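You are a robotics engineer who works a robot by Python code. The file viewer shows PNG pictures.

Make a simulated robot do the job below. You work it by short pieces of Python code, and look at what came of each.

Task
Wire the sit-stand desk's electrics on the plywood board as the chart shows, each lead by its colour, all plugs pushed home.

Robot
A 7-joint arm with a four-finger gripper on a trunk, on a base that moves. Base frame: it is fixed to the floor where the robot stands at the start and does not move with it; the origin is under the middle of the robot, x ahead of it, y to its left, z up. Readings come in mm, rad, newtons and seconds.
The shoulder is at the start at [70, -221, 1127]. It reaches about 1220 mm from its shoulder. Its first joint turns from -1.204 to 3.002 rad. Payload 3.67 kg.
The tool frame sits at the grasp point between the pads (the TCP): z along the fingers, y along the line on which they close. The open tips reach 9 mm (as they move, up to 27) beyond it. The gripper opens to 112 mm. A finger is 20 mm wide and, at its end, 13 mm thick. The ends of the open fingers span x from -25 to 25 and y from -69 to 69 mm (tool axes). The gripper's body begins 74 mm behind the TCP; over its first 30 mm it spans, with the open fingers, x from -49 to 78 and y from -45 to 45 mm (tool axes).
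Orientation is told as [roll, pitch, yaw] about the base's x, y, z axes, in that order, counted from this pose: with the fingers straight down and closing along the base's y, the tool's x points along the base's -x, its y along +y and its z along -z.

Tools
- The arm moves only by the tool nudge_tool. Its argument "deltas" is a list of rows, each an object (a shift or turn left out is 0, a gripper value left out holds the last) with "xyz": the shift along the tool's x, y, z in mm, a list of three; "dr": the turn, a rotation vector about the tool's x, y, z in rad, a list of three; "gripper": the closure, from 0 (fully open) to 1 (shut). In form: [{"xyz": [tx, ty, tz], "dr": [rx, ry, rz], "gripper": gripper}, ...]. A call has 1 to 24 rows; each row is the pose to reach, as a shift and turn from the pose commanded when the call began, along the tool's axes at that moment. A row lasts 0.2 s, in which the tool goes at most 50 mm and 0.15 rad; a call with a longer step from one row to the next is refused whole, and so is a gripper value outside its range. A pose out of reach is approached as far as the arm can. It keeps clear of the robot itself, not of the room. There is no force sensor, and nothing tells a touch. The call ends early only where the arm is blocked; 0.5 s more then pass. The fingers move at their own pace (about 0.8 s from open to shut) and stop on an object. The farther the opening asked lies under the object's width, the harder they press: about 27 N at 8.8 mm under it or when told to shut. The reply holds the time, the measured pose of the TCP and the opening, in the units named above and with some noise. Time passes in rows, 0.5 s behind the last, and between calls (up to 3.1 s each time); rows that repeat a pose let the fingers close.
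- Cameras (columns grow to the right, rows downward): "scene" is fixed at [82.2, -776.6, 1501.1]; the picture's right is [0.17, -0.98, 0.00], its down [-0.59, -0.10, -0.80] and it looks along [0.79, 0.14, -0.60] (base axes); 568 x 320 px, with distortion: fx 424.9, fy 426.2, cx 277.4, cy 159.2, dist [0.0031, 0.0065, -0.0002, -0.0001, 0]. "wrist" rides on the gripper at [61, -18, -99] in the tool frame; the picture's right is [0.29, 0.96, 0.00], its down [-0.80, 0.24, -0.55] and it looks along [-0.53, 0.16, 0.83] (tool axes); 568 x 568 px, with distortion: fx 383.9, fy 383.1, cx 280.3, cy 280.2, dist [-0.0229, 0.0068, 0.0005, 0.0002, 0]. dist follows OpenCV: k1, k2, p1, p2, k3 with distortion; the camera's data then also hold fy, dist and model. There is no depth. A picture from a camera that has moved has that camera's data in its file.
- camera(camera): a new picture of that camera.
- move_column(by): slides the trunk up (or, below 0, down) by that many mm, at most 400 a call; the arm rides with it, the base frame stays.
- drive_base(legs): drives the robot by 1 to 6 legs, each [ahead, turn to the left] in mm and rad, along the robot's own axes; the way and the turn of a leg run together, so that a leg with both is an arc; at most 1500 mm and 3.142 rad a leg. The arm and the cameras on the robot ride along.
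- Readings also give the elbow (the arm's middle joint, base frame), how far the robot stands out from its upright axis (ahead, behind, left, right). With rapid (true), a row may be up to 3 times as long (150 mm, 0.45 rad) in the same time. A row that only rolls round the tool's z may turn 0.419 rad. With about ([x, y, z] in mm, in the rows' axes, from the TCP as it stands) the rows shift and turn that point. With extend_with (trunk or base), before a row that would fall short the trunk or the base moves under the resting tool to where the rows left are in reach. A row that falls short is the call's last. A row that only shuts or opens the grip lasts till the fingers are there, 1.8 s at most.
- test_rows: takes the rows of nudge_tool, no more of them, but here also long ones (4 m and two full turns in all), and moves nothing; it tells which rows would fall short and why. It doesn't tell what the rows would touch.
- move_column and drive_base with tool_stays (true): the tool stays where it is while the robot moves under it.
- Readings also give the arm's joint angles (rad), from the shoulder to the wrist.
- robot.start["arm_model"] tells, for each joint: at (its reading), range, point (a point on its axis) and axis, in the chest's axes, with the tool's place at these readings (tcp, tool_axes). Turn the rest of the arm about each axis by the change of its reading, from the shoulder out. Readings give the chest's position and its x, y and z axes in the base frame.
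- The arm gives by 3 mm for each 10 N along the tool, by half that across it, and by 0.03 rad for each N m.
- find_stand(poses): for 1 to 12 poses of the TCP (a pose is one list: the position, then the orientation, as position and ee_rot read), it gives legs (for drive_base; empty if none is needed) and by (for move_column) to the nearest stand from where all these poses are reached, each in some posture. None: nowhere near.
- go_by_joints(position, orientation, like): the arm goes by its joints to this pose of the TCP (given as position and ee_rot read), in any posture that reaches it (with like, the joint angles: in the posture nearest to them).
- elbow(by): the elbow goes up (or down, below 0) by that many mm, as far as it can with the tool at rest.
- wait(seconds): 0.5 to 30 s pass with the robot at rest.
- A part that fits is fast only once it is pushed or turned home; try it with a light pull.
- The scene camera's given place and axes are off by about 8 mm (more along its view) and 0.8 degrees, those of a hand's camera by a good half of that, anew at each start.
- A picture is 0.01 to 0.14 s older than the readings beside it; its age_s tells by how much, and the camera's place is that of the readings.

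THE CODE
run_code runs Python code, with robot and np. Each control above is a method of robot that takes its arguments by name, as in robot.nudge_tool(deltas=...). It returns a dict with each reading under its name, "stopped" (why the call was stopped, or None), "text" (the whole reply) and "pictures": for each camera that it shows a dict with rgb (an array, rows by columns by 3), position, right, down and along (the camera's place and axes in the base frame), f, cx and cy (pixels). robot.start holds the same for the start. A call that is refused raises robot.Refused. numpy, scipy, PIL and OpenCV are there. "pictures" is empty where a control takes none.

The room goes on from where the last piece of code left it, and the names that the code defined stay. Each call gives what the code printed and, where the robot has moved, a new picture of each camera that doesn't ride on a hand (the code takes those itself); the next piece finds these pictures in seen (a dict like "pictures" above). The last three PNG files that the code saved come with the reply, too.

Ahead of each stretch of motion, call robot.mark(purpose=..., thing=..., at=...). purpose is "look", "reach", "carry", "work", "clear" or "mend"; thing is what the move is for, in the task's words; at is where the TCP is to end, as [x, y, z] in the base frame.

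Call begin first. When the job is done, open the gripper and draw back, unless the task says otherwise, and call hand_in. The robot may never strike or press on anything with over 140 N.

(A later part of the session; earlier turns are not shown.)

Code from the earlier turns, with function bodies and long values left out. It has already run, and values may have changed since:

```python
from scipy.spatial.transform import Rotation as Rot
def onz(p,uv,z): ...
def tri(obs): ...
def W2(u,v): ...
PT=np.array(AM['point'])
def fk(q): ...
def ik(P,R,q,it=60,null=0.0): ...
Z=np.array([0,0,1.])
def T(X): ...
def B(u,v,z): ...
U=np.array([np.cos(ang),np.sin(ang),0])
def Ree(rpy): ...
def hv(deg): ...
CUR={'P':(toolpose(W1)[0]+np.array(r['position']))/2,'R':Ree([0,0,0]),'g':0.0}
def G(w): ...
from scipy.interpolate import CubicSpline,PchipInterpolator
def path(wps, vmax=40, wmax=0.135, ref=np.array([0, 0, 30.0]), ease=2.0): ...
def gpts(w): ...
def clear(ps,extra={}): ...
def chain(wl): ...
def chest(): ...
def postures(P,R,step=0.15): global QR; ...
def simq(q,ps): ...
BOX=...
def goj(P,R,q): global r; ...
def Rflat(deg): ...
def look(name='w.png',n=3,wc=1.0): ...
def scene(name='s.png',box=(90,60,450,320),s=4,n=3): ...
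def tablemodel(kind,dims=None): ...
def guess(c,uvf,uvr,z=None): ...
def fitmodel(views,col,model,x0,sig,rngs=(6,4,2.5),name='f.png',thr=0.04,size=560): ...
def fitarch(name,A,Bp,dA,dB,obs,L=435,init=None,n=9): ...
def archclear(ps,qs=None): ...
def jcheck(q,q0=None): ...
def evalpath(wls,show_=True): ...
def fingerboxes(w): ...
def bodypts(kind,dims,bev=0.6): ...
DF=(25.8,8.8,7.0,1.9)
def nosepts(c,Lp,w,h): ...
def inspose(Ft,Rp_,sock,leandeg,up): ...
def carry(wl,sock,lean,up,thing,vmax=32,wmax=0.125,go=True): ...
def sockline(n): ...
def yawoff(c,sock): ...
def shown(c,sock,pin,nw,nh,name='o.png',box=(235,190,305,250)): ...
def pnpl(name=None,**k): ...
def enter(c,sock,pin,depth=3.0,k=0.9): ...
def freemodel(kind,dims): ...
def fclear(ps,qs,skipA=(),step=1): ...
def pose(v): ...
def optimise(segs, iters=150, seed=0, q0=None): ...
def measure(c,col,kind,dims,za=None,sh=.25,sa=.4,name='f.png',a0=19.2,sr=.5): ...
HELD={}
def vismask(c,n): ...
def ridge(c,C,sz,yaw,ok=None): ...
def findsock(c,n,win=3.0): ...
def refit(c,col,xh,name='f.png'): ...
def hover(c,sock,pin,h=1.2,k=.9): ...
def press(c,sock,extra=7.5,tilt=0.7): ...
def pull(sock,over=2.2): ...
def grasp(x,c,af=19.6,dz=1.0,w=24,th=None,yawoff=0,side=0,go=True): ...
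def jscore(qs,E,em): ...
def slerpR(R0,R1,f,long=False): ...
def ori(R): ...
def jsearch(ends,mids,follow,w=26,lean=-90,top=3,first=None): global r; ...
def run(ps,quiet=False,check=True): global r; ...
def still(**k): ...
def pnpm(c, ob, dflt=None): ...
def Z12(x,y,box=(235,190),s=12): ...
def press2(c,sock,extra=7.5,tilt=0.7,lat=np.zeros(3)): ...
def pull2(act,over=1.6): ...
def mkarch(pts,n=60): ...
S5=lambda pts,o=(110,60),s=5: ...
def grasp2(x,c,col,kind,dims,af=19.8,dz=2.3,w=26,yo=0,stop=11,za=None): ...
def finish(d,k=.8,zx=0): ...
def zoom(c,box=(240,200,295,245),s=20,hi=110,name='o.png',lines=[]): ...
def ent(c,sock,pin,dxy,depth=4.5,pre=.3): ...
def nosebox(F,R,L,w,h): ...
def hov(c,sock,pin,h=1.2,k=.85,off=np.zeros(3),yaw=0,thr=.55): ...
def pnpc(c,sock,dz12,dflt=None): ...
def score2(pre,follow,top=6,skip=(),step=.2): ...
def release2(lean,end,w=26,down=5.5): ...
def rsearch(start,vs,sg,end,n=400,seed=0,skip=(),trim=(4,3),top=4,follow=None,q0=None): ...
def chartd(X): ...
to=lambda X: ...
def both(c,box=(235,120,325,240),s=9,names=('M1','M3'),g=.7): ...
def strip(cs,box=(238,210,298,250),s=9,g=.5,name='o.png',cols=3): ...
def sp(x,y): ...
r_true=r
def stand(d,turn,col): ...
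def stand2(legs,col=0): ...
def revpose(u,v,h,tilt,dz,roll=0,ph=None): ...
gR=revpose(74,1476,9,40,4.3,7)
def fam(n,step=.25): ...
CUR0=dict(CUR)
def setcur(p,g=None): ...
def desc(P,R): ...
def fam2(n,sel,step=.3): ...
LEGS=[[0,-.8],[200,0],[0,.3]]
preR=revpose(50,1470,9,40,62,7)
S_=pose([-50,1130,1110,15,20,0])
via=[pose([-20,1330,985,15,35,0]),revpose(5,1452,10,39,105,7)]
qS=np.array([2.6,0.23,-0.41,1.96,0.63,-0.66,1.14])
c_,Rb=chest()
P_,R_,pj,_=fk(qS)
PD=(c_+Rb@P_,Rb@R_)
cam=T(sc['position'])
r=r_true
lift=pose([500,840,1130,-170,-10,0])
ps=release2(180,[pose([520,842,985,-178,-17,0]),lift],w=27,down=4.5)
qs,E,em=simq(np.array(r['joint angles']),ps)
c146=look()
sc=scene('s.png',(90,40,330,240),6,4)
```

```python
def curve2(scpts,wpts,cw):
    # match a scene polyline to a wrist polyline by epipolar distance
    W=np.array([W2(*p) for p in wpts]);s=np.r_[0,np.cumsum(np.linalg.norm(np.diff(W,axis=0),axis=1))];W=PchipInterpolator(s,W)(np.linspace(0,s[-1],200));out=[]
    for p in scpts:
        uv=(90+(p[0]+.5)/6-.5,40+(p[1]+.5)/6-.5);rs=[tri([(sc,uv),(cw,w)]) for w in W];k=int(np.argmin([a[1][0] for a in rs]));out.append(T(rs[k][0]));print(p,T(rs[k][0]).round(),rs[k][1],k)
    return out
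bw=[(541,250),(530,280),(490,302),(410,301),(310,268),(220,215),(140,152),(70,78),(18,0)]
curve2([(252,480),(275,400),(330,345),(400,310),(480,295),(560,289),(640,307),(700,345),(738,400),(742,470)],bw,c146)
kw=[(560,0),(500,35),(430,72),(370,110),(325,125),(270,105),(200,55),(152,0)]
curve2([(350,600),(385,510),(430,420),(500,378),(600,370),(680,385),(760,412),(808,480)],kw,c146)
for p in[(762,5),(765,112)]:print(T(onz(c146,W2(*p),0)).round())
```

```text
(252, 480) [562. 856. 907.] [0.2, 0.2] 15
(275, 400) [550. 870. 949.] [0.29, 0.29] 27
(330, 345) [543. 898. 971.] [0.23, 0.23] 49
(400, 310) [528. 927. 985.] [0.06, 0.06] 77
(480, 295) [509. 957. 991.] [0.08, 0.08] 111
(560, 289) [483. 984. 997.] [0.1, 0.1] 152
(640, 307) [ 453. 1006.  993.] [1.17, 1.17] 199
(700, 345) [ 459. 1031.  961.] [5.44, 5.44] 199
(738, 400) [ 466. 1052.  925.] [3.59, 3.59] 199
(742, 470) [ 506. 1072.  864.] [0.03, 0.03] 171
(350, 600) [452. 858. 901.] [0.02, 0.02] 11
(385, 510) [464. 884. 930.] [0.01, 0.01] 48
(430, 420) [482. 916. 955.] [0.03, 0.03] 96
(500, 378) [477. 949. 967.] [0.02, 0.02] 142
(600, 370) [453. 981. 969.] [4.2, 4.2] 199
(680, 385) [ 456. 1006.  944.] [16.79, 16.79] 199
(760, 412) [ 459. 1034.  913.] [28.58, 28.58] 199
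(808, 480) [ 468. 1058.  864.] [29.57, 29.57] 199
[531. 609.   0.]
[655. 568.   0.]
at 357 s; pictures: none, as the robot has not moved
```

```python
s6=lambda pts:S5(pts,(90,40),6)
C=fitarch('blue',B(359,968.5,883),B(549,848.6,893),Z,Z,[(sc,s6([(252,480),(275,400),(330,345),(400,310),(480,295),(560,289),(640,307),(700,345),(738,400),(742,470),(725,540),(697,600)])),(c146,[W2(*p) for p in bw])],L=440,init=[B(*p) for p in[(365,1000,945),(430,1020,990),(490,975,1000),(535,915,990),(555,865,950)]])
C=fitarch('black',B(319,968.6,883),B(444.2,848.6,882),Z,Z,[(sc,s6([(350,600),(385,510),(430,420),(500,378),(600,370),(680,385),(760,412),(808,480),(795,560),(750,630)])),(c146,[W2(*p) for p in kw])],L=400,init=[B(*p) for p in[(325,1000,935),(380,1020,970),(460,975,975),(485,920,960),(455,870,925)]])
r_true=r
rs_=stand2(LEGS);r=rs_;S2=pose([-50,1130,1130,15,20,0]);c_,Rb=chest();qS,e=ik(Rb.T@(S2[0]-c_),Rb.T@S2[1],qS);r=r_true
c_,Rb=chest();P_,R_,pj,_=fk(qS);PD=(c_+Rb@P_,Rb@R_);print(qS.round(2),desc(*PD),T(c_+Rb@pj[3]).round())
jcheck(qS)
```

```text
blue [[359.0, 968.0, 883.0], [357.0, 981.0, 919.0], [362.0, 1003.0, 951.0], [386.0, 1014.0, 977.0], [421.0, 1013.0, 994.0], [458.0, 1000.0, 999.0], [490.0, 977.0, 997.0], [515.0, 949.0, 991.0], [534.0, 915.0, 981.0], [546.0, 882.0, 964.0], [550.0, 858.0, 936.0], [549.0, 849.0, 898.0]] cost 40.1
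black [[319.0, 969.0, 883.0], [320.0, 985.0, 914.0], [331.0, 1012.0, 937.0], [359.0, 1023.0, 958.0], [392.0, 1017.0, 971.0], [423.0, 998.0, 975.0], [453.0, 974.0, 974.0], [478.0, 947.0, 968.0], [482.0, 918.0, 956.0], [468.0, 889.0, 938.0], [452.0, 863.0, 916.0], [444.0, 849.0, 886.0]] cost 66.0
[ 2.62  0.21 -0.42  1.96  0.62 -0.7   1.16] ([342.0, 943.0, 1130.0], -14, 20) [ 179.  662. 1749.]
rows 25 clear {}
arches {}
tip [[510.0, 841.0, 1150.0], [544.0, 893.0, 1119.0], [554.0, 933.0, 1102.0], [540.0, 957.0, 1092.0], [500.0, 967.0, 1089.0], [427.0, 964.0, 1100.0], [326.0, 947.0, 1141.0]] elbow u -20.0 179.0
at 357 s; pictures: none, as the robot has not moved
```

```python
robot.mark(purpose='reach',thing='red lead behind the chart',at=gR[0].round().tolist())
goj(PD[0],PD[1],qS)
print(r['text'])
assert r['stopped'] is None and abs(r['joint angles'][2]-qS[2])<.3
rb=r
r=robot.drive_base(legs=LEGS);print(r['text'])
print(T(r['position']).round(1),T(r['chest position']).round(1),T(r['elbow']).round())
```

```text
t 363.3 uvz [ 341.3  944.  1174.2] err [ 1.9  0.2 -0.3] [ 0.  2. -7.] w 27.0 q [ 2.62  0.2  -0.42  1.96  0.64 -0.7   1.16] elb [ 180.  662. 1749.] 
time_s: 363.3
position: [906.6, -430.9, 1174.2]
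ee_rot: [0.0, 0.351, -2.13]
gripper_width: 27.0
joint angles: [2.621, 0.202, -0.419, 1.96, 0.635, -0.696, 1.157]
elbow: [593.3, -343.9, 1749.2]
trunk travel left (down, up): [-774.0, 66.0]
robot x, y, heading: [247.9, 4.7, -0.002]
stands out: [702.0, 280.0, 300.0, 562.0]
chest position: [244.0, -0.6, 1326.1]
chest axes: [[1.0, -0.0023, -0.0002], [0.0023, 1.0, 0.0003], [0.0002, -0.0003, 1.0]]
time_s: 368.2
position: [760.6, -848.5, 1174.6]
ee_rot: [0.0, 0.349, -2.622]
gripper_width: 27.0
joint angles: [2.62, 0.202, -0.421, 1.958, 0.628, -0.7, 1.154]
elbow: [530.3, -620.2, 1748.0]
trunk travel left (down, up): [-774.0, 66.0]
robot x, y, heading: [386.4, -152.0, -0.508]
stands out: [702.0, 280.0, 300.0, 564.0]
chest position: [389.7, -153.1, 1327.2]
chest axes: [[0.8749, -0.4844, 0.0001], [0.4844, 0.8749, 0.0011], [-0.0006, -0.0009, 1.0]]
[ -56.2 1138.1 1174.6] [ 169.3  382.9 1327.2] [ -59.  814. 1748.]
at 368 s; pictures: scene
```

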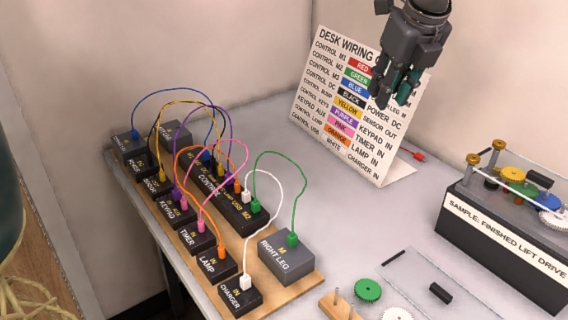

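```python
c0_,R0_=np.array(rb['chest position']),np.array(rb['chest axes']).T;c1_,R1_=chest()
dh=np.arctan2(R1_[1,0],R1_[0,0])-np.arctan2(R0_[1,0],R0_[0,0]);Rz=Rot.from_rotvec([0,0,dh]).as_matrix()
Pn=c1_+Rz@(CUR['P']-c0_);Pn[2]=CUR['P'][2];Rn=Rz@CUR['R']
print(dh,T(Pn).round(1),T(np.array(r['position'])-Pn).round(1),(T(Rot.from_matrix(Ree(r['ee_rot'])@Rn.T).as_rotvec())*1000).round())
CUR['P'],CUR['R']=Pn,Rn
still();c147=look(wc=0)
```

```text
-0.5033513595665107 [ -57.2 1139.2 1174.5] [ 1.  -1.1  0.1] [ 0. -0.  5.]
still 0 6.7
at 368 s; pictures: w.png
```

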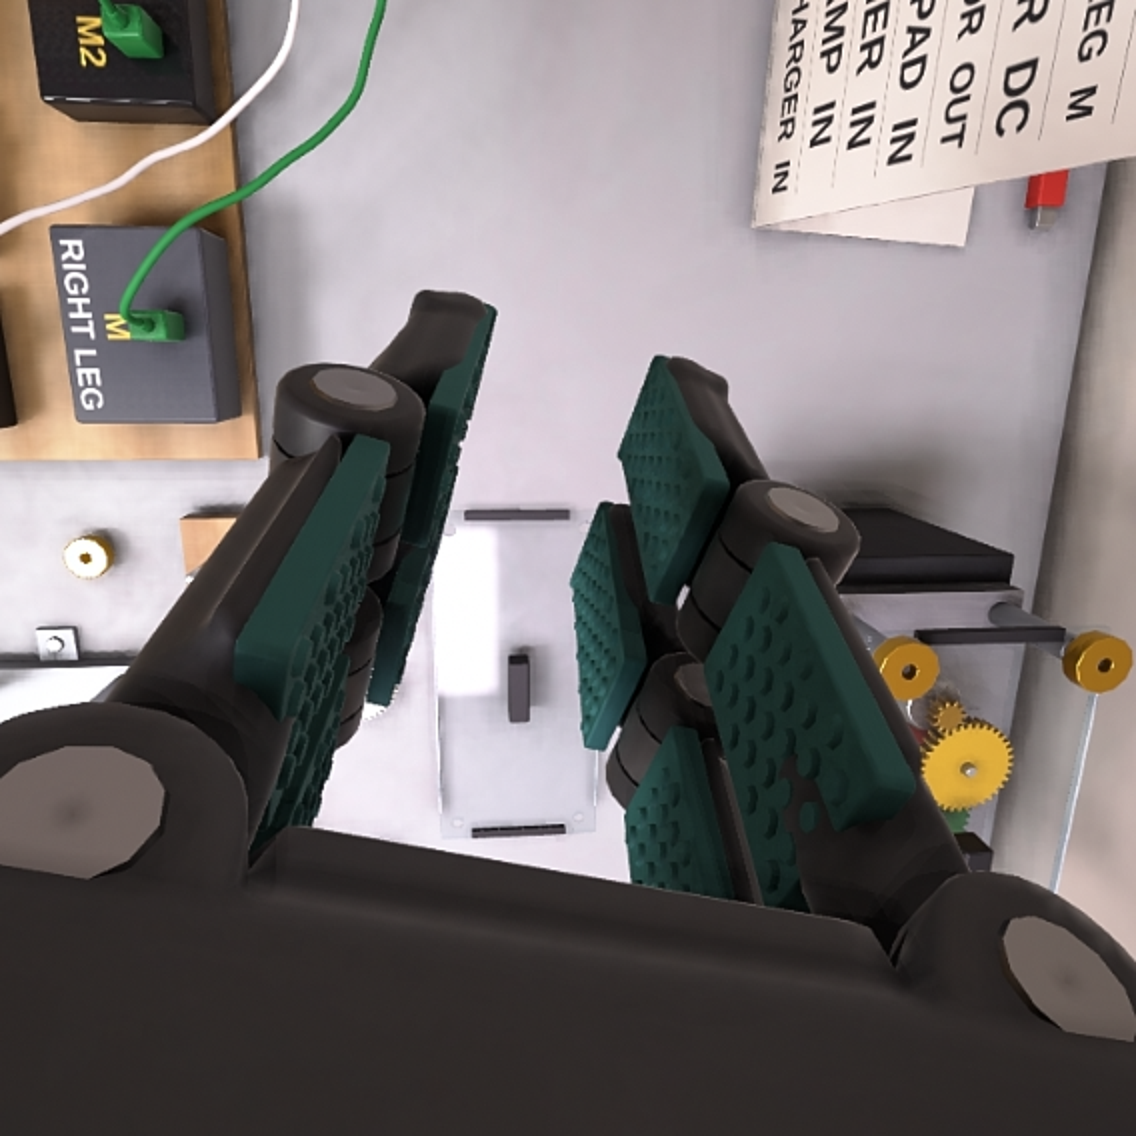

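```python
for n,p,z in [('chartBR',(753,228),800),('foot',(964,246),802),('sBL',(892,507),800),('wall',(1105,170),800),('wall2',(1038,560),800),('redfront',(1042,205),807),('board',(258,458),812),('rlegBR',(220,422),857),('rlegFR',(76,422),857),('rlegFL',(52,227),857)]:
    print(n,T(onz(c147,W2(*p),z)).round(1))
sc=scene(None if False else 's.png',(440,120,568,230),8,4)
for pw_,ps_ in[((908,670),(472.7,157.0)),((1104,664),(498.5,142.3))]:
    X,e=tri([(c147,W2(*pw_)),(sc,ps_)]);print('nut',T(X).round(),e)
```

```text
chartBR [  50.4 1297.5  800. ]
foot [  43.6 1435.6  802. ]
sBL [-124.9 1408.4  800. ]
wall [  92. 1526.  800.]
wall2 [-164.5 1524.   800. ]
redfront [  68.5 1481.2  807. ]
board [-88.2 995.3 812. ]
rlegBR [-63.2 989.7 857. ]
rlegFR [-62.9 915.5 857. ]
rlegFL [ 33.8 917.3 857. ]
nut [-153. 1304. 1011.] [0.09, 0.09]
nut [-153. 1393. 1011.] [0.65, 0.65]
at 368 s; pictures: s.png
```

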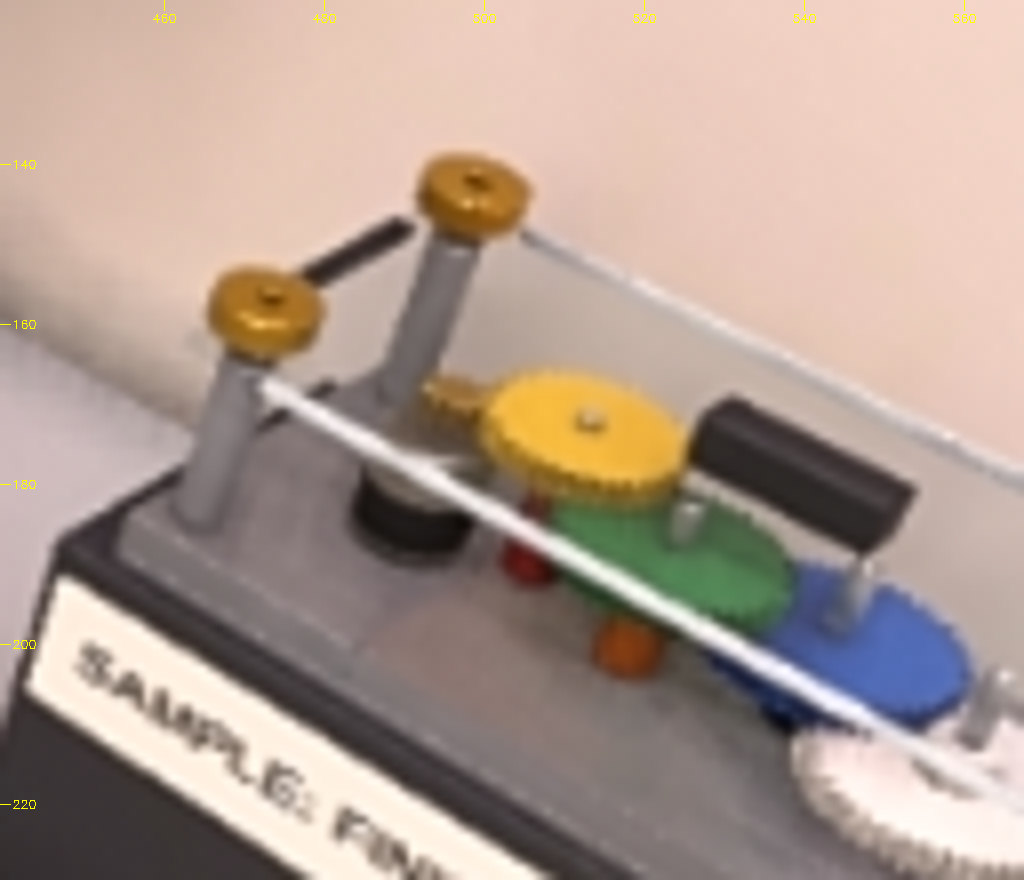

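```python
BOX['posts']=(-500,-136,1290,1408,1013);BOX['sample']=(-500,-125,1285,1409,930);BOX['wallB']=(-900,900,1523,2000,3000)
gR=revpose(78,1479,9,40,4.3,7);preR=revpose(62,1476,9,40,55,7)
def mind(ps,w=27):
    m={'chart':1e9}
    for P,R,g in ps:
        X=T(P+gpts(w)@R.T);m['chart']=min(m['chart'],chartd(X).min())
        for n in('posts','sample','wallB'):
            b=BOX[n];q=np.stack([np.maximum(b[0]-X[:,0],X[:,0]-b[1]),np.maximum(b[2]-X[:,1],X[:,1]-b[3]),X[:,2]-b[4]],1);m[n]=min(m.get(n,1e9),(np.linalg.norm(np.maximum(q,0),axis=1)+np.minimum(q.max(1),0)).min())
    return m
best=[];rg=np.random.default_rng(0)
for k in range(150):
    a=np.array([-35,1310,1020,18,30,0])+np.array([10,15,15,6,6,3])*rg.normal(size=6)*(k>0)
    b=np.array([0,1450,12,37,120,7])+np.array([10,8,4,3,12,2])*rg.normal(size=6)*(k>0)
    ps=path([pose(a),revpose(*b),preR],vmax=34);m=mind(ps[:-1])
    best.append((min(m['chart'],m['posts'],m['sample'],m['wallB']+15),a,b,m))
best.sort(key=lambda x:-x[0])
for o in best[:4]:print(round(o[0]),o[1].round(),o[2].round(),{k:round(v) for k,v in o[3].items()})
a,b=best[0][1:3];w_=[pose(a),revpose(*b),preR];ps,qs=evalpath([w_,[gR]])
c_,Rb=chest();print('forearm-chart',min(chartd(T(c_+Rb@(fk(q)[2][3]+np.linspace(0,1,12)[:,None]*(fk(q)[2][5]-fk(q)[2][3])).T).T if False else T(np.array([c_+Rb@(fk(q)[2][3]+t*(fk(q)[2][5]-fk(q)[2][3])) for t in np.linspace(0,1,12)]))).min() for q in qs))
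```

```text
26 [ -24. 1296. 1032.   23.   26.    0.] [  -8. 1469.    9.   36.  107.    6.] {'chart': 26, 'posts': 26, 'sample': 60, 'wallB': 19}
26 [ -48. 1311. 1050.   22.   35.   -1.] [  -8. 1459.   15.   37.  114.    4.] {'chart': 26, 'posts': 27, 'sample': 67, 'wallB': 19}
24 [ -34. 1304. 1019.   18.   29.    0.] [ -24. 1454.    6.   31.  137.    4.] {'chart': 24, 'posts': 30, 'sample': 70, 'wallB': 19}
24 [ -37. 1294. 1029.   17.   27.    2.] [  -5. 1461.   13.   36.   97.    4.] {'chart': 27, 'posts': 24, 'sample': 60, 'wallB': 19}
rows 18 clear {'table': (2.6, 17), 'wallB': (16.4, 17), 'posts': (25.5, 11), 'chart': (24.3, 13)}
arches {}
margins [0.36 0.61 2.15 0.57 2.03 1.07 1.76] j6min 0.69 dq 0.15 err 0.000 elbow u -93.0 -54.0 zmin 1271.0 end [ 1.53  0.35  0.09  0.62  0.83 -0.92  1.09]
forearm-chart 104.96822964148316
at 368 s; pictures: none, as the robot has not moved
```

```python
ps=path(w_,vmax=30);print(len(ps))
run(ps+[ps[-1]])
still();c148=look()
```

```text
19
t 373.2 n 20 uvz [  66.  1471.2  891. ] err [ 2.2 -0.6 -0.5] [ 2. -8.  8.] w 27.0 q [ 1.65  0.38  0.08  0.75  0.79 -0.91  1.08] elb [ -67. 1029. 1326.] 
still 2 1.9
at 373 s; pictures: scene, w.png
```

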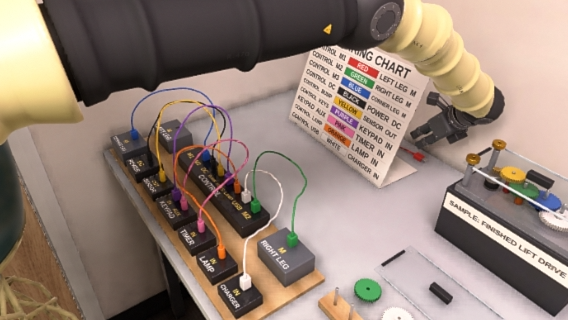

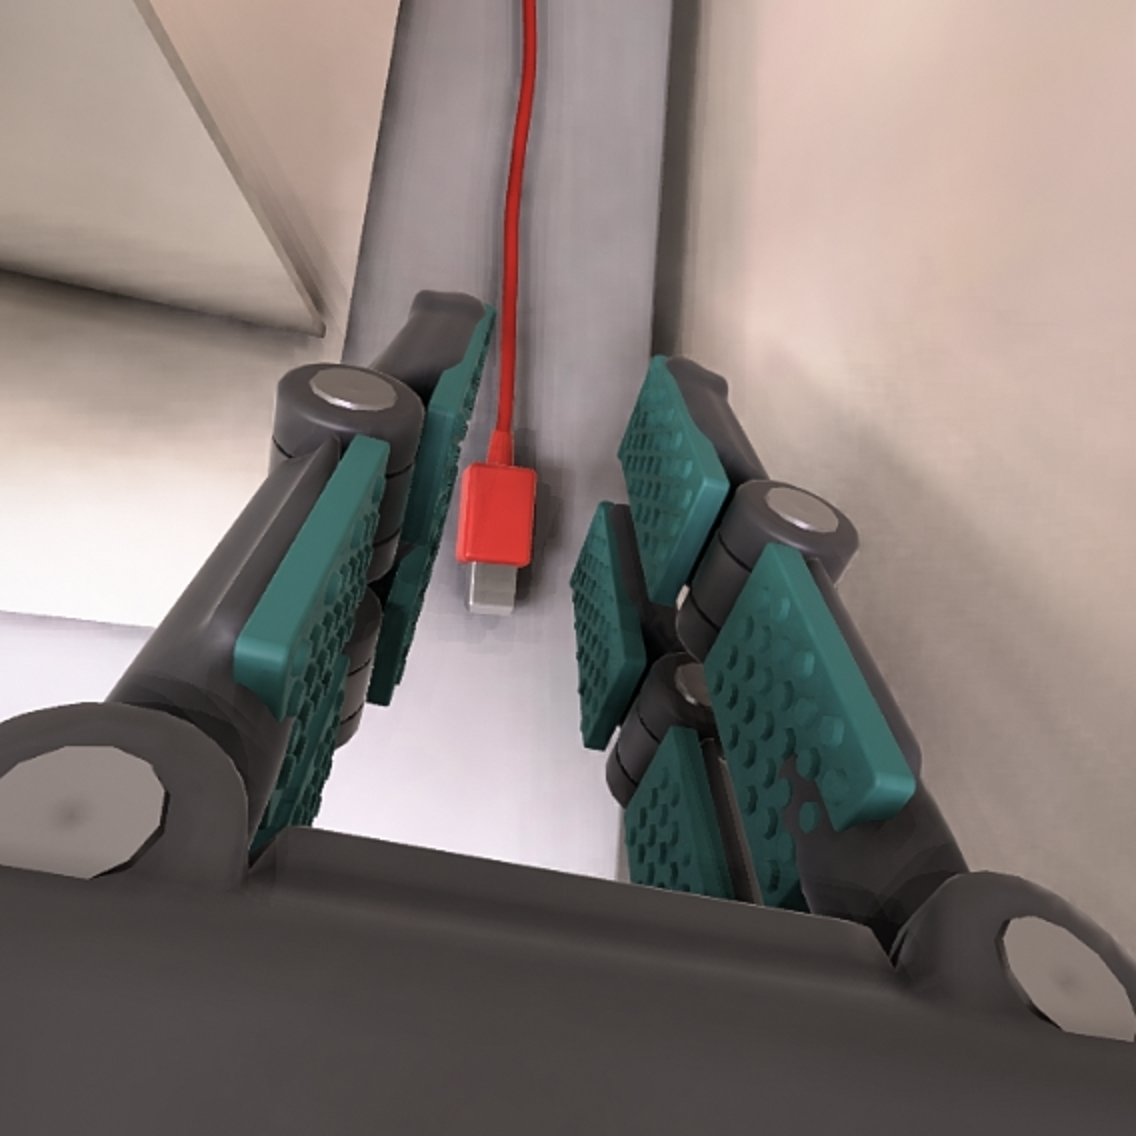

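```python
g_=guess(c148,(493,560),(500,470),z=809);print(g_)
xr=fitmodel([(c148,None)],'red',tablemodel('f',DF),[g_[0],g_[1],807,g_[3]],[6,6,.05,8],rngs=(7,4,2.5))
xr_=fitmodel([(c148,None)],'red',tablemodel('f',DF),xr,[6,6,4,8],rngs=(4,2.5),name=None)
print(T(c148['Pt']),r['position'])
for n,p,z in [('table edge',(670,10),800),('edge2',(652,340),800),('edge3',(617,860),800),('foot',(400,5),802),('foot',(343,355),802),('footR',(100,622),802),('rib',(325,335),802),('cable',(513,200),803),('cable',(530,5),803)]:
    print(n,T(onz(c148,W2(*p),z)).round(1))
```

```text
[np.float64(67.74128953125602), np.float64(1482.1665640470164), 809, np.float64(179.95743350623303)]
fit [  67.2  1482.25  807.    180.26] n [99] med px 0.42
fit [  67.25 1481.99  808.28  180.2 ] n [95] med px 0.29
[  64.764 1470.994  891.059] [1081.7, -999.3, 891.0]
table edge [ 247.6 1526.7  800. ]
edge2 [ 139.1 1527.2  800. ]
edge3 [ -12.5 1526.1  800. ]
foot [ 220.3 1444.9  802. ]
foot [ 118.2 1439.6  802. ]
footR [  45.  1391.1  802. ]
rib [ 122.7 1434.6  802. ]
cable [ 170.7 1481.   803. ]
cable [ 231.6 1481.3  803. ]
at 373 s; pictures: f.png
```

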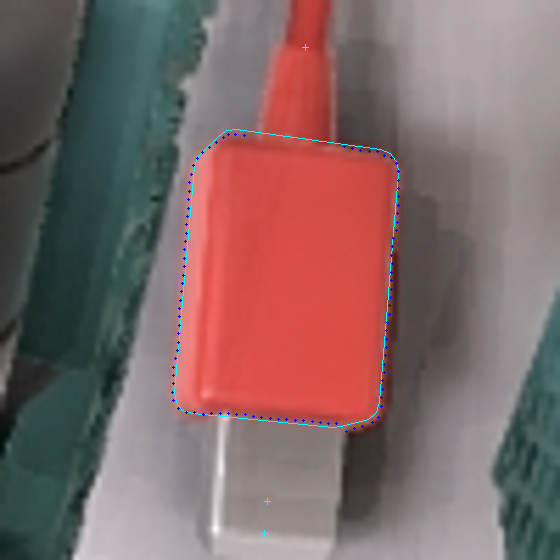

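```python
BOX['wallB']=(-900,900,1527,2000,3000)
gR=revpose(80,1482.2,8,40,4.6,6.5,ph=0);e=(c148['Pt']-CUR['P'])*[1,1,0]
ps=path([(gR[0]-.6*e+28*Z-3*U,gR[1]),(gR[0]-.6*e+12*Z,gR[1])],vmax=20);clear(ps+[(gR[0],gR[1],G(27))]);run(ps)
still();c149=look()
xr2=fitmodel([(c149,c149['w'])],'red',tablemodel('f',DF),xr,[2,2,.05,1.5],rngs=(5,3,2.5))
xr_=fitmodel([(c149,c149['w'])],'red',tablemodel('f',DF),xr2,[6,6,4,8],rngs=(4,2.5),name=None)
gR2=revpose(xr2[0]+13,xr2[1],8,40,4.6,6.5,ph=0);d=gR2[0]-c149['Pt'];print(T(d))
```

```text
rows 6 clear {'table': (3.1, 5), 'wallB': (16.9, 2), 'posts': (30.3, 0), 'chart': (28.2, 0)}
t 374.6 n 5 uvz [  81.3 1476.   851.7] err [ 0.1 -2.7 -1.4] [ 0. -4.  5.] w 27.0 q [ 1.54  0.35  0.09  0.6   0.79 -0.95  1.11] elb [ -50. 1028. 1272.] 
still 1 2.6
fit [  65.82 1482.25  807.03  179.69] n [122] med px 0.42
fit [  65.69 1481.73  809.27  179.88] n [125] med px 0.2
[ -0.327   1.754 -11.088]
at 375 s; pictures: scene, w.png, f.png
```

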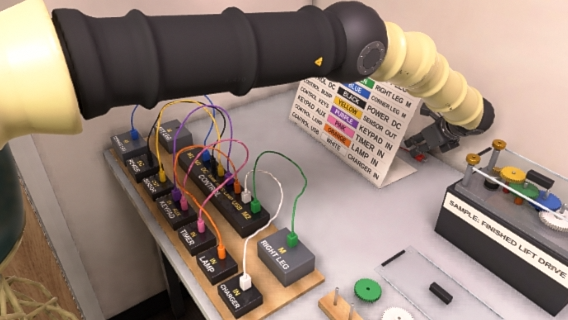

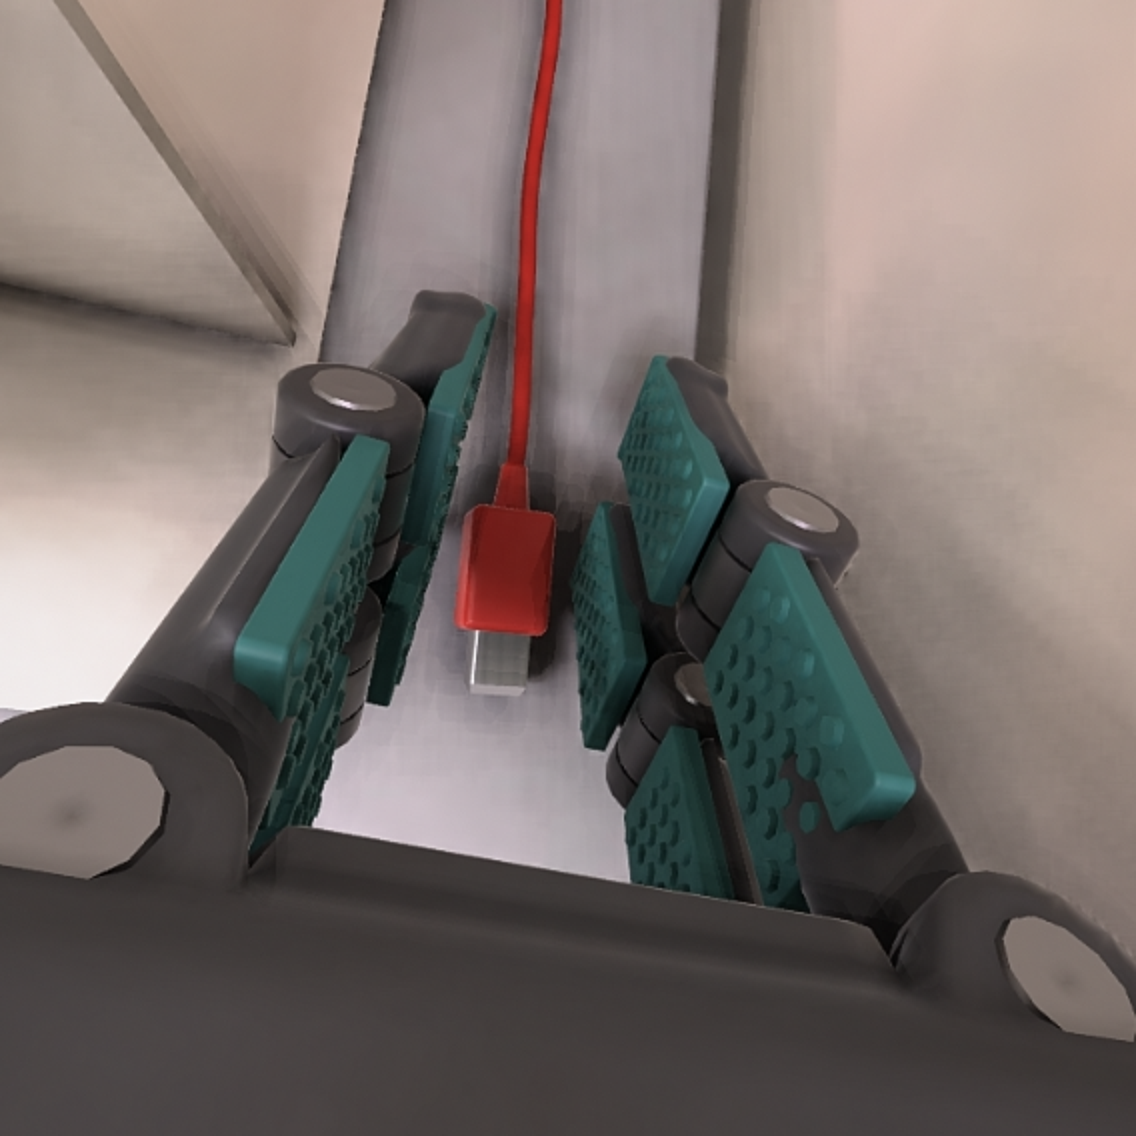

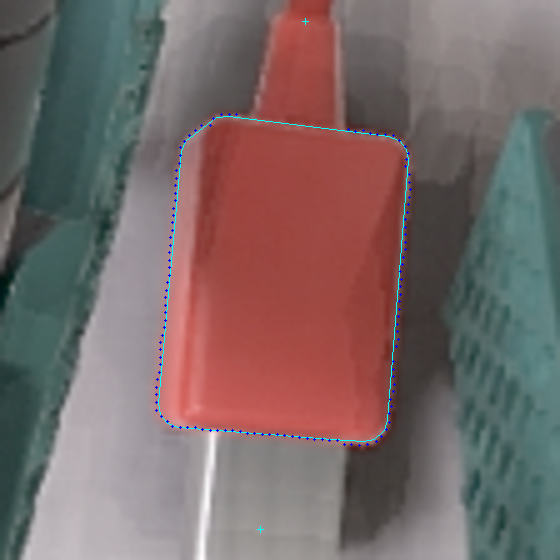

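```python
finish(d,k=.8,zx=-1.0)
still();c150=look()
```

```text
t 376.0 n 4 uvz [  82.  1478.6  842. ] err [ 1.1 -1.6 -1.1] [ 1. -3.  6.] w 18.9 q [ 1.5   0.34  0.1   0.55  0.79 -0.97  1.12] elb [ -50. 1024. 1255.] 
still 1 2.0
at 376 s; pictures: scene, w.png
```

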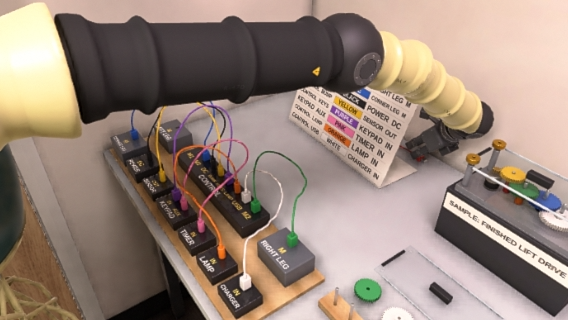

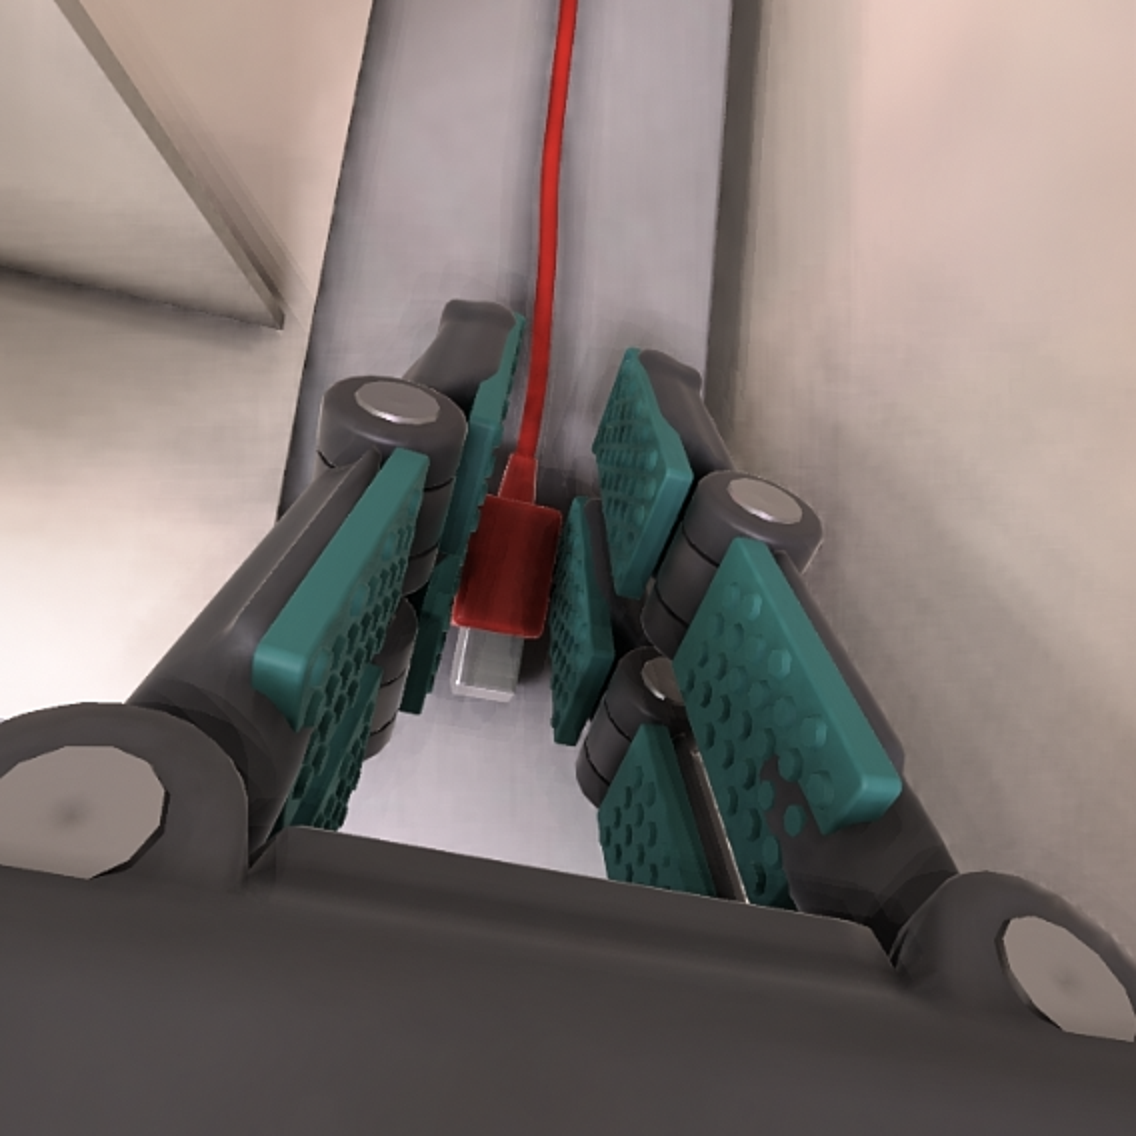

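```python
xf=fitmodel([(c150,c150['w'])],'red',freemodel('f',DF),[xr2[0],xr2[1]-1,808.5,184,0,0],[2,2,1.2,4,6,3],rngs=(6,4,2.5))
F_,Rp__,_,_=freemodel('f',DF)(xf,c150)
FtR=c150['Rt'].T@(F_-c150['Pt']);RpR=c150['Rt'].T@Rp__;print(FtR.round(1),RpR.round(3),T(Rp__.T).round(3))
```

```text
fit [  66.98 1480.88  807.26  184.65    6.54    1.25] n [87] med px 0.18
[-34.1   0.4  17. ] [[-0.775  0.039  0.631]
 [ 0.05   0.999 -0.001]
 [-0.63   0.03  -0.776]] [[-0.996 -0.081 -0.022]
 [-0.083  0.99   0.114]
 [-0.012 -0.115  0.993]]
at 376 s; pictures: f.png
```

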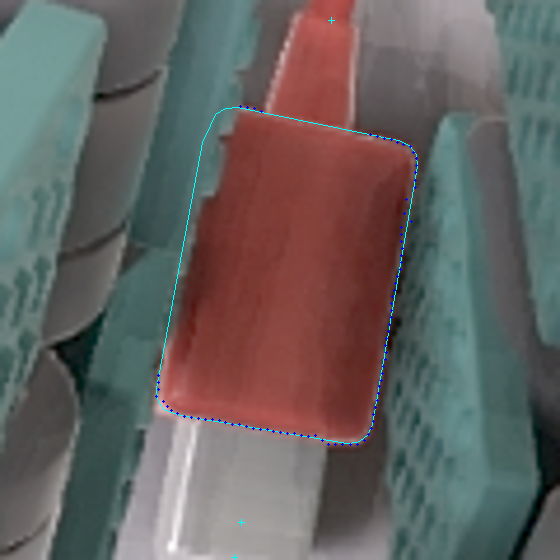

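```python
def rpose(u,v,z,h,pitch=0):
    # hand pose that puts the red plug's front at u,v,z with its cable leaving towards heading h
    Rw=Rflat(h+180)@Rot.from_euler('y',-pitch,degrees=True).as_matrix();R=Rw@RpR.T;return B(u,v,z)-R@FtR,R
print(desc(*rpose(0,1300,900,5)),desc(*rpose(0,1300,900,5,10)))
top=rpose(-100,1405,1292,30)
w_=[revpose(60,1478,8,40,45,6.5,ph=0),revpose(-5,1470,9,37,115,6),revpose(-50,1458,14,36,235,4),rpose(-92,1432,1190,22),top]
ps,qs=evalpath([w_]);print(mind(ps[2:],19));ps=path(w_,vmax=30);print(len(ps))
c_,Rb=chest();print([T(c_+Rb@fk(q)[2][3]).round().tolist() for q in qs[::4]])
```

```text
([33.0, 1304.0, 894.0], 8, 39) ([31.0, 1304.0, 888.0], 8, 29)
rows 16 clear {'table': (14.4, 0), 'wallB': (17.7, 0), 'posts': (27.4, 1), 'chart': (24.3, 2)}
arches {}
margins [0.53 0.75 2.25 0.55 2.07 0.99 1.42] j6min 0.94 dq 0.09 err 0.000 elbow u -134.0 -55.0 zmin 1270.0 end [ 2.43  0.38 -0.32  1.22  0.7  -0.99  1.58]
{'chart': np.float64(26.997388326082074), 'posts': np.float64(27.853966895419433), 'sample': np.float64(64.84985125856984), 'wallB': np.float64(24.80709984571422)}
20
[[-55.0, 1029.0, 1270.0], [-103.0, 1022.0, 1397.0], [-125.0, 988.0, 1514.0], [-132.0, 933.0, 1615.0]]
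at 376 s; pictures: none, as the robot has not moved
```

```python
robot.mark(purpose='carry',thing='red lead out from behind the chart',at=top[0].round().tolist())
run(ps+[ps[-1]])
still();c151=look();sc=scene('s.png',(300,0,568,260),4,3)
```

```text
t 380.5 n 21 uvz [ -85.9 1413.1 1325.7] err [ 0.7 -0.2 -1. ] [ 4. -5. 11.] w 18.9 q [ 2.42  0.36 -0.34  1.21  0.72 -1.01  1.57] elb [-117.  895. 1664.] 
still 5 158.1
at 384 s; pictures: scene, w.png, s.png
```

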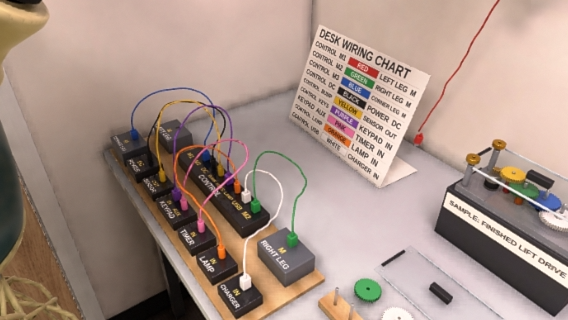

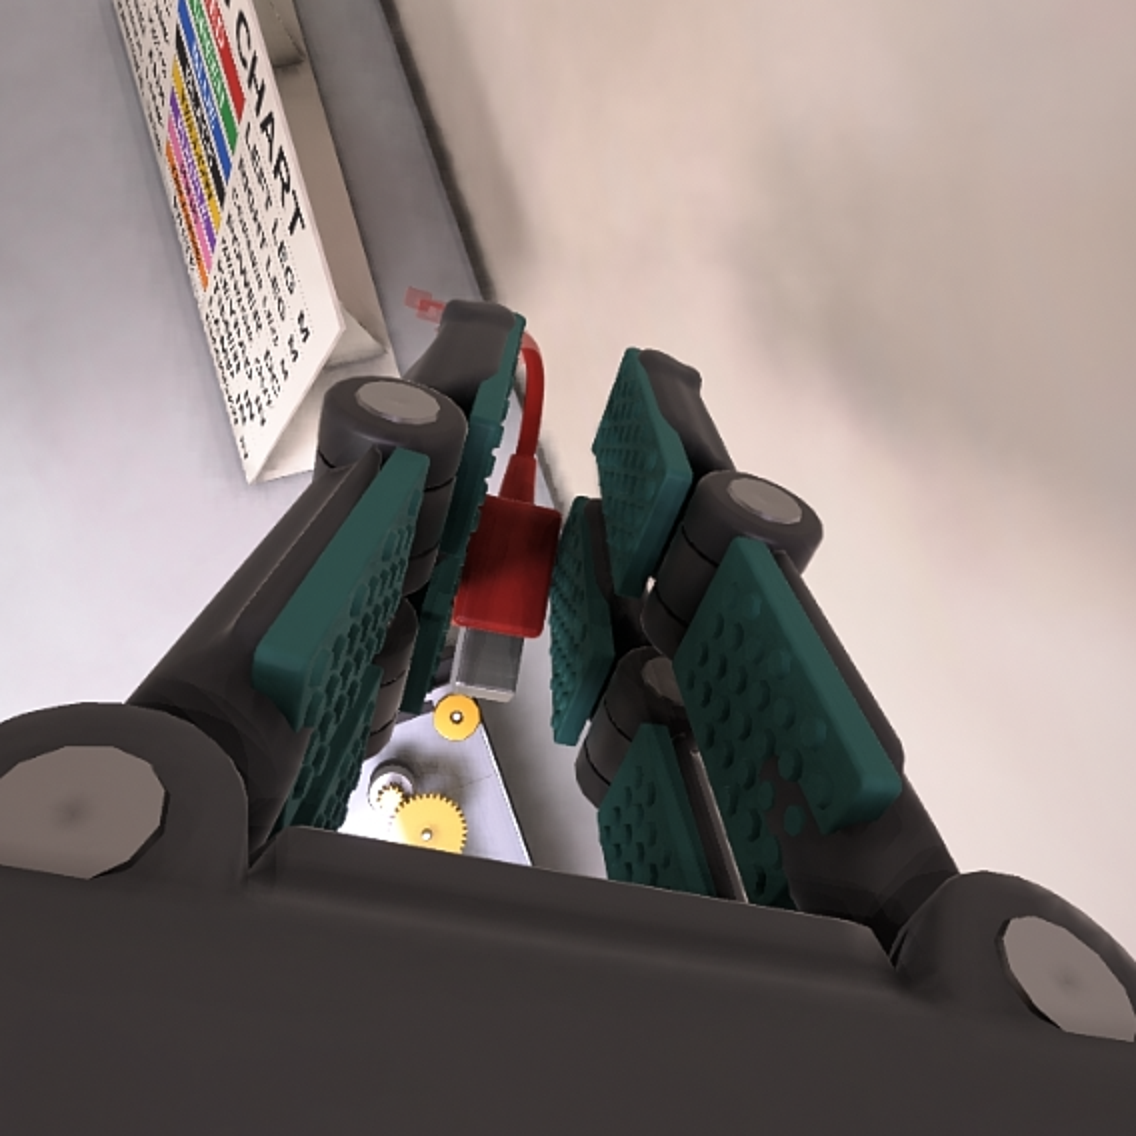

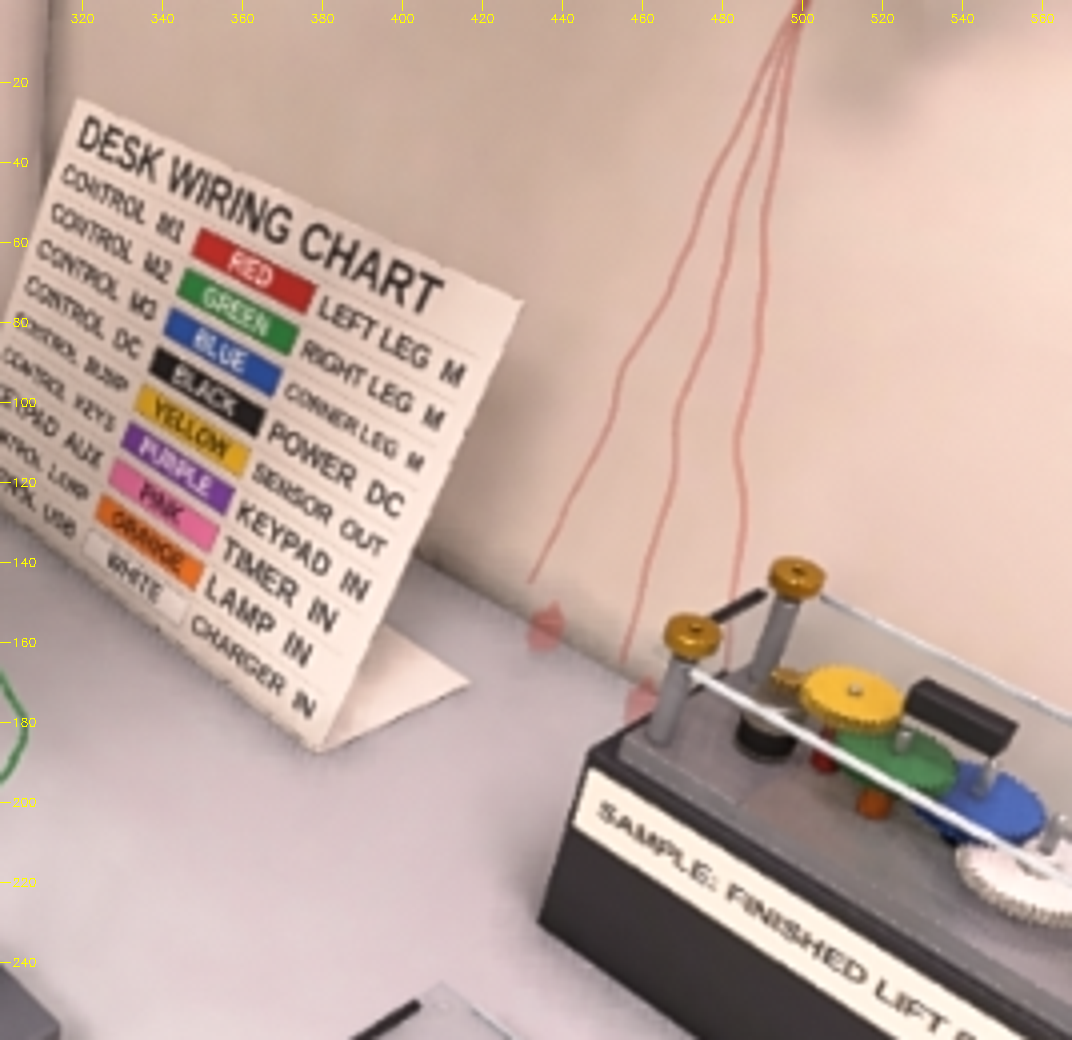

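```python
def redtrack(n=14,box=(385,60,520,230)):
    out=[]
    for i in range(n):
        o=robot.camera(camera='scene');p=o['pictures']['scene'];a=p['rgb'].astype('f');m=(a[...,0]-np.maximum(a[...,1],a[...,2])>55)&(a[...,1]<a[...,2]+22)
        xs=[np.nonzero(m[y,430:520])[0].mean()+430 if m[y,430:520].any() else np.nan for y in(60,100,125)]
        out.append([o.get('time_s',np.nan),p.get('age_s',0)]+xs)
    return np.array(out),p
tr,p=redtrack(24);print(tr.round(2))
```

```text
[[   nan   0.05 467.5  446.   432.5 ]
 [   nan   0.02 469.   447.5  436.5 ]
 [   nan   0.02 473.   454.5  446.5 ]
 [   nan   0.03 478.   464.5  459.5 ]
 [   nan   0.04 483.5  474.5  471.5 ]
 [   nan   0.04 488.   481.5  480.5 ]
 [   nan   0.03 489.5  484.5  484.5 ]
 [   nan   0.03 489.   481.5  481.5 ]
 [   nan   0.04 485.   474.   472.  ]
 [   nan   0.04 479.5  465.   458.5 ]
 [   nan   0.03 473.   455.5  445.  ]
 [   nan   0.03 469.   450.   437.  ]
 [   nan   0.04 469.   448.   436.  ]
 [   nan   0.05 471.5  451.5  443.  ]
 [   nan   0.03 476.5  460.5  454.5 ]
 [   nan   0.05 481.5  470.5  466.5 ]
 [   nan   0.02 485.5  478.5  475.5 ]
 [   nan   0.02 488.   482.5  481.5 ]
 [   nan   0.03 488.5  481.5  481.5 ]
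 [   nan   0.04 486.5  476.5  475.  ]
 [   nan   0.02 482.   468.5  463.  ]
 [   nan   0.05 477.   461.   452.  ]
 [   nan   0.03 472.   453.5  442.  ]
 [   nan   0.03 470.   450.   438.  ]]
at 390 s; pictures: none, as the robot has not moved
```

```python
for k in range(8):
    tr,p=redtrack(26);amp=(np.nanmax(tr[:,4])-np.nanmin(tr[:,4]))/2;print(k,amp,np.nanmean(tr[:,2:],0).round(1))
    if amp<4:break
c151=look(n=1);sc=scene('s.png',(380,0,568,220),5,1)
```

```text
0 17.0 [479.1 465.2 459.3]
1 12.5 [479.7 466.1 460.9]
2 9.75 [480.2 466.9 461.9]
3 7.5 [480.7 467.3 462.7]
4 4.75 [480.3 466.7 461.8]
5 3.25 [480.1 466.6 461.8]
at 416 s; pictures: w.png, s.png
```

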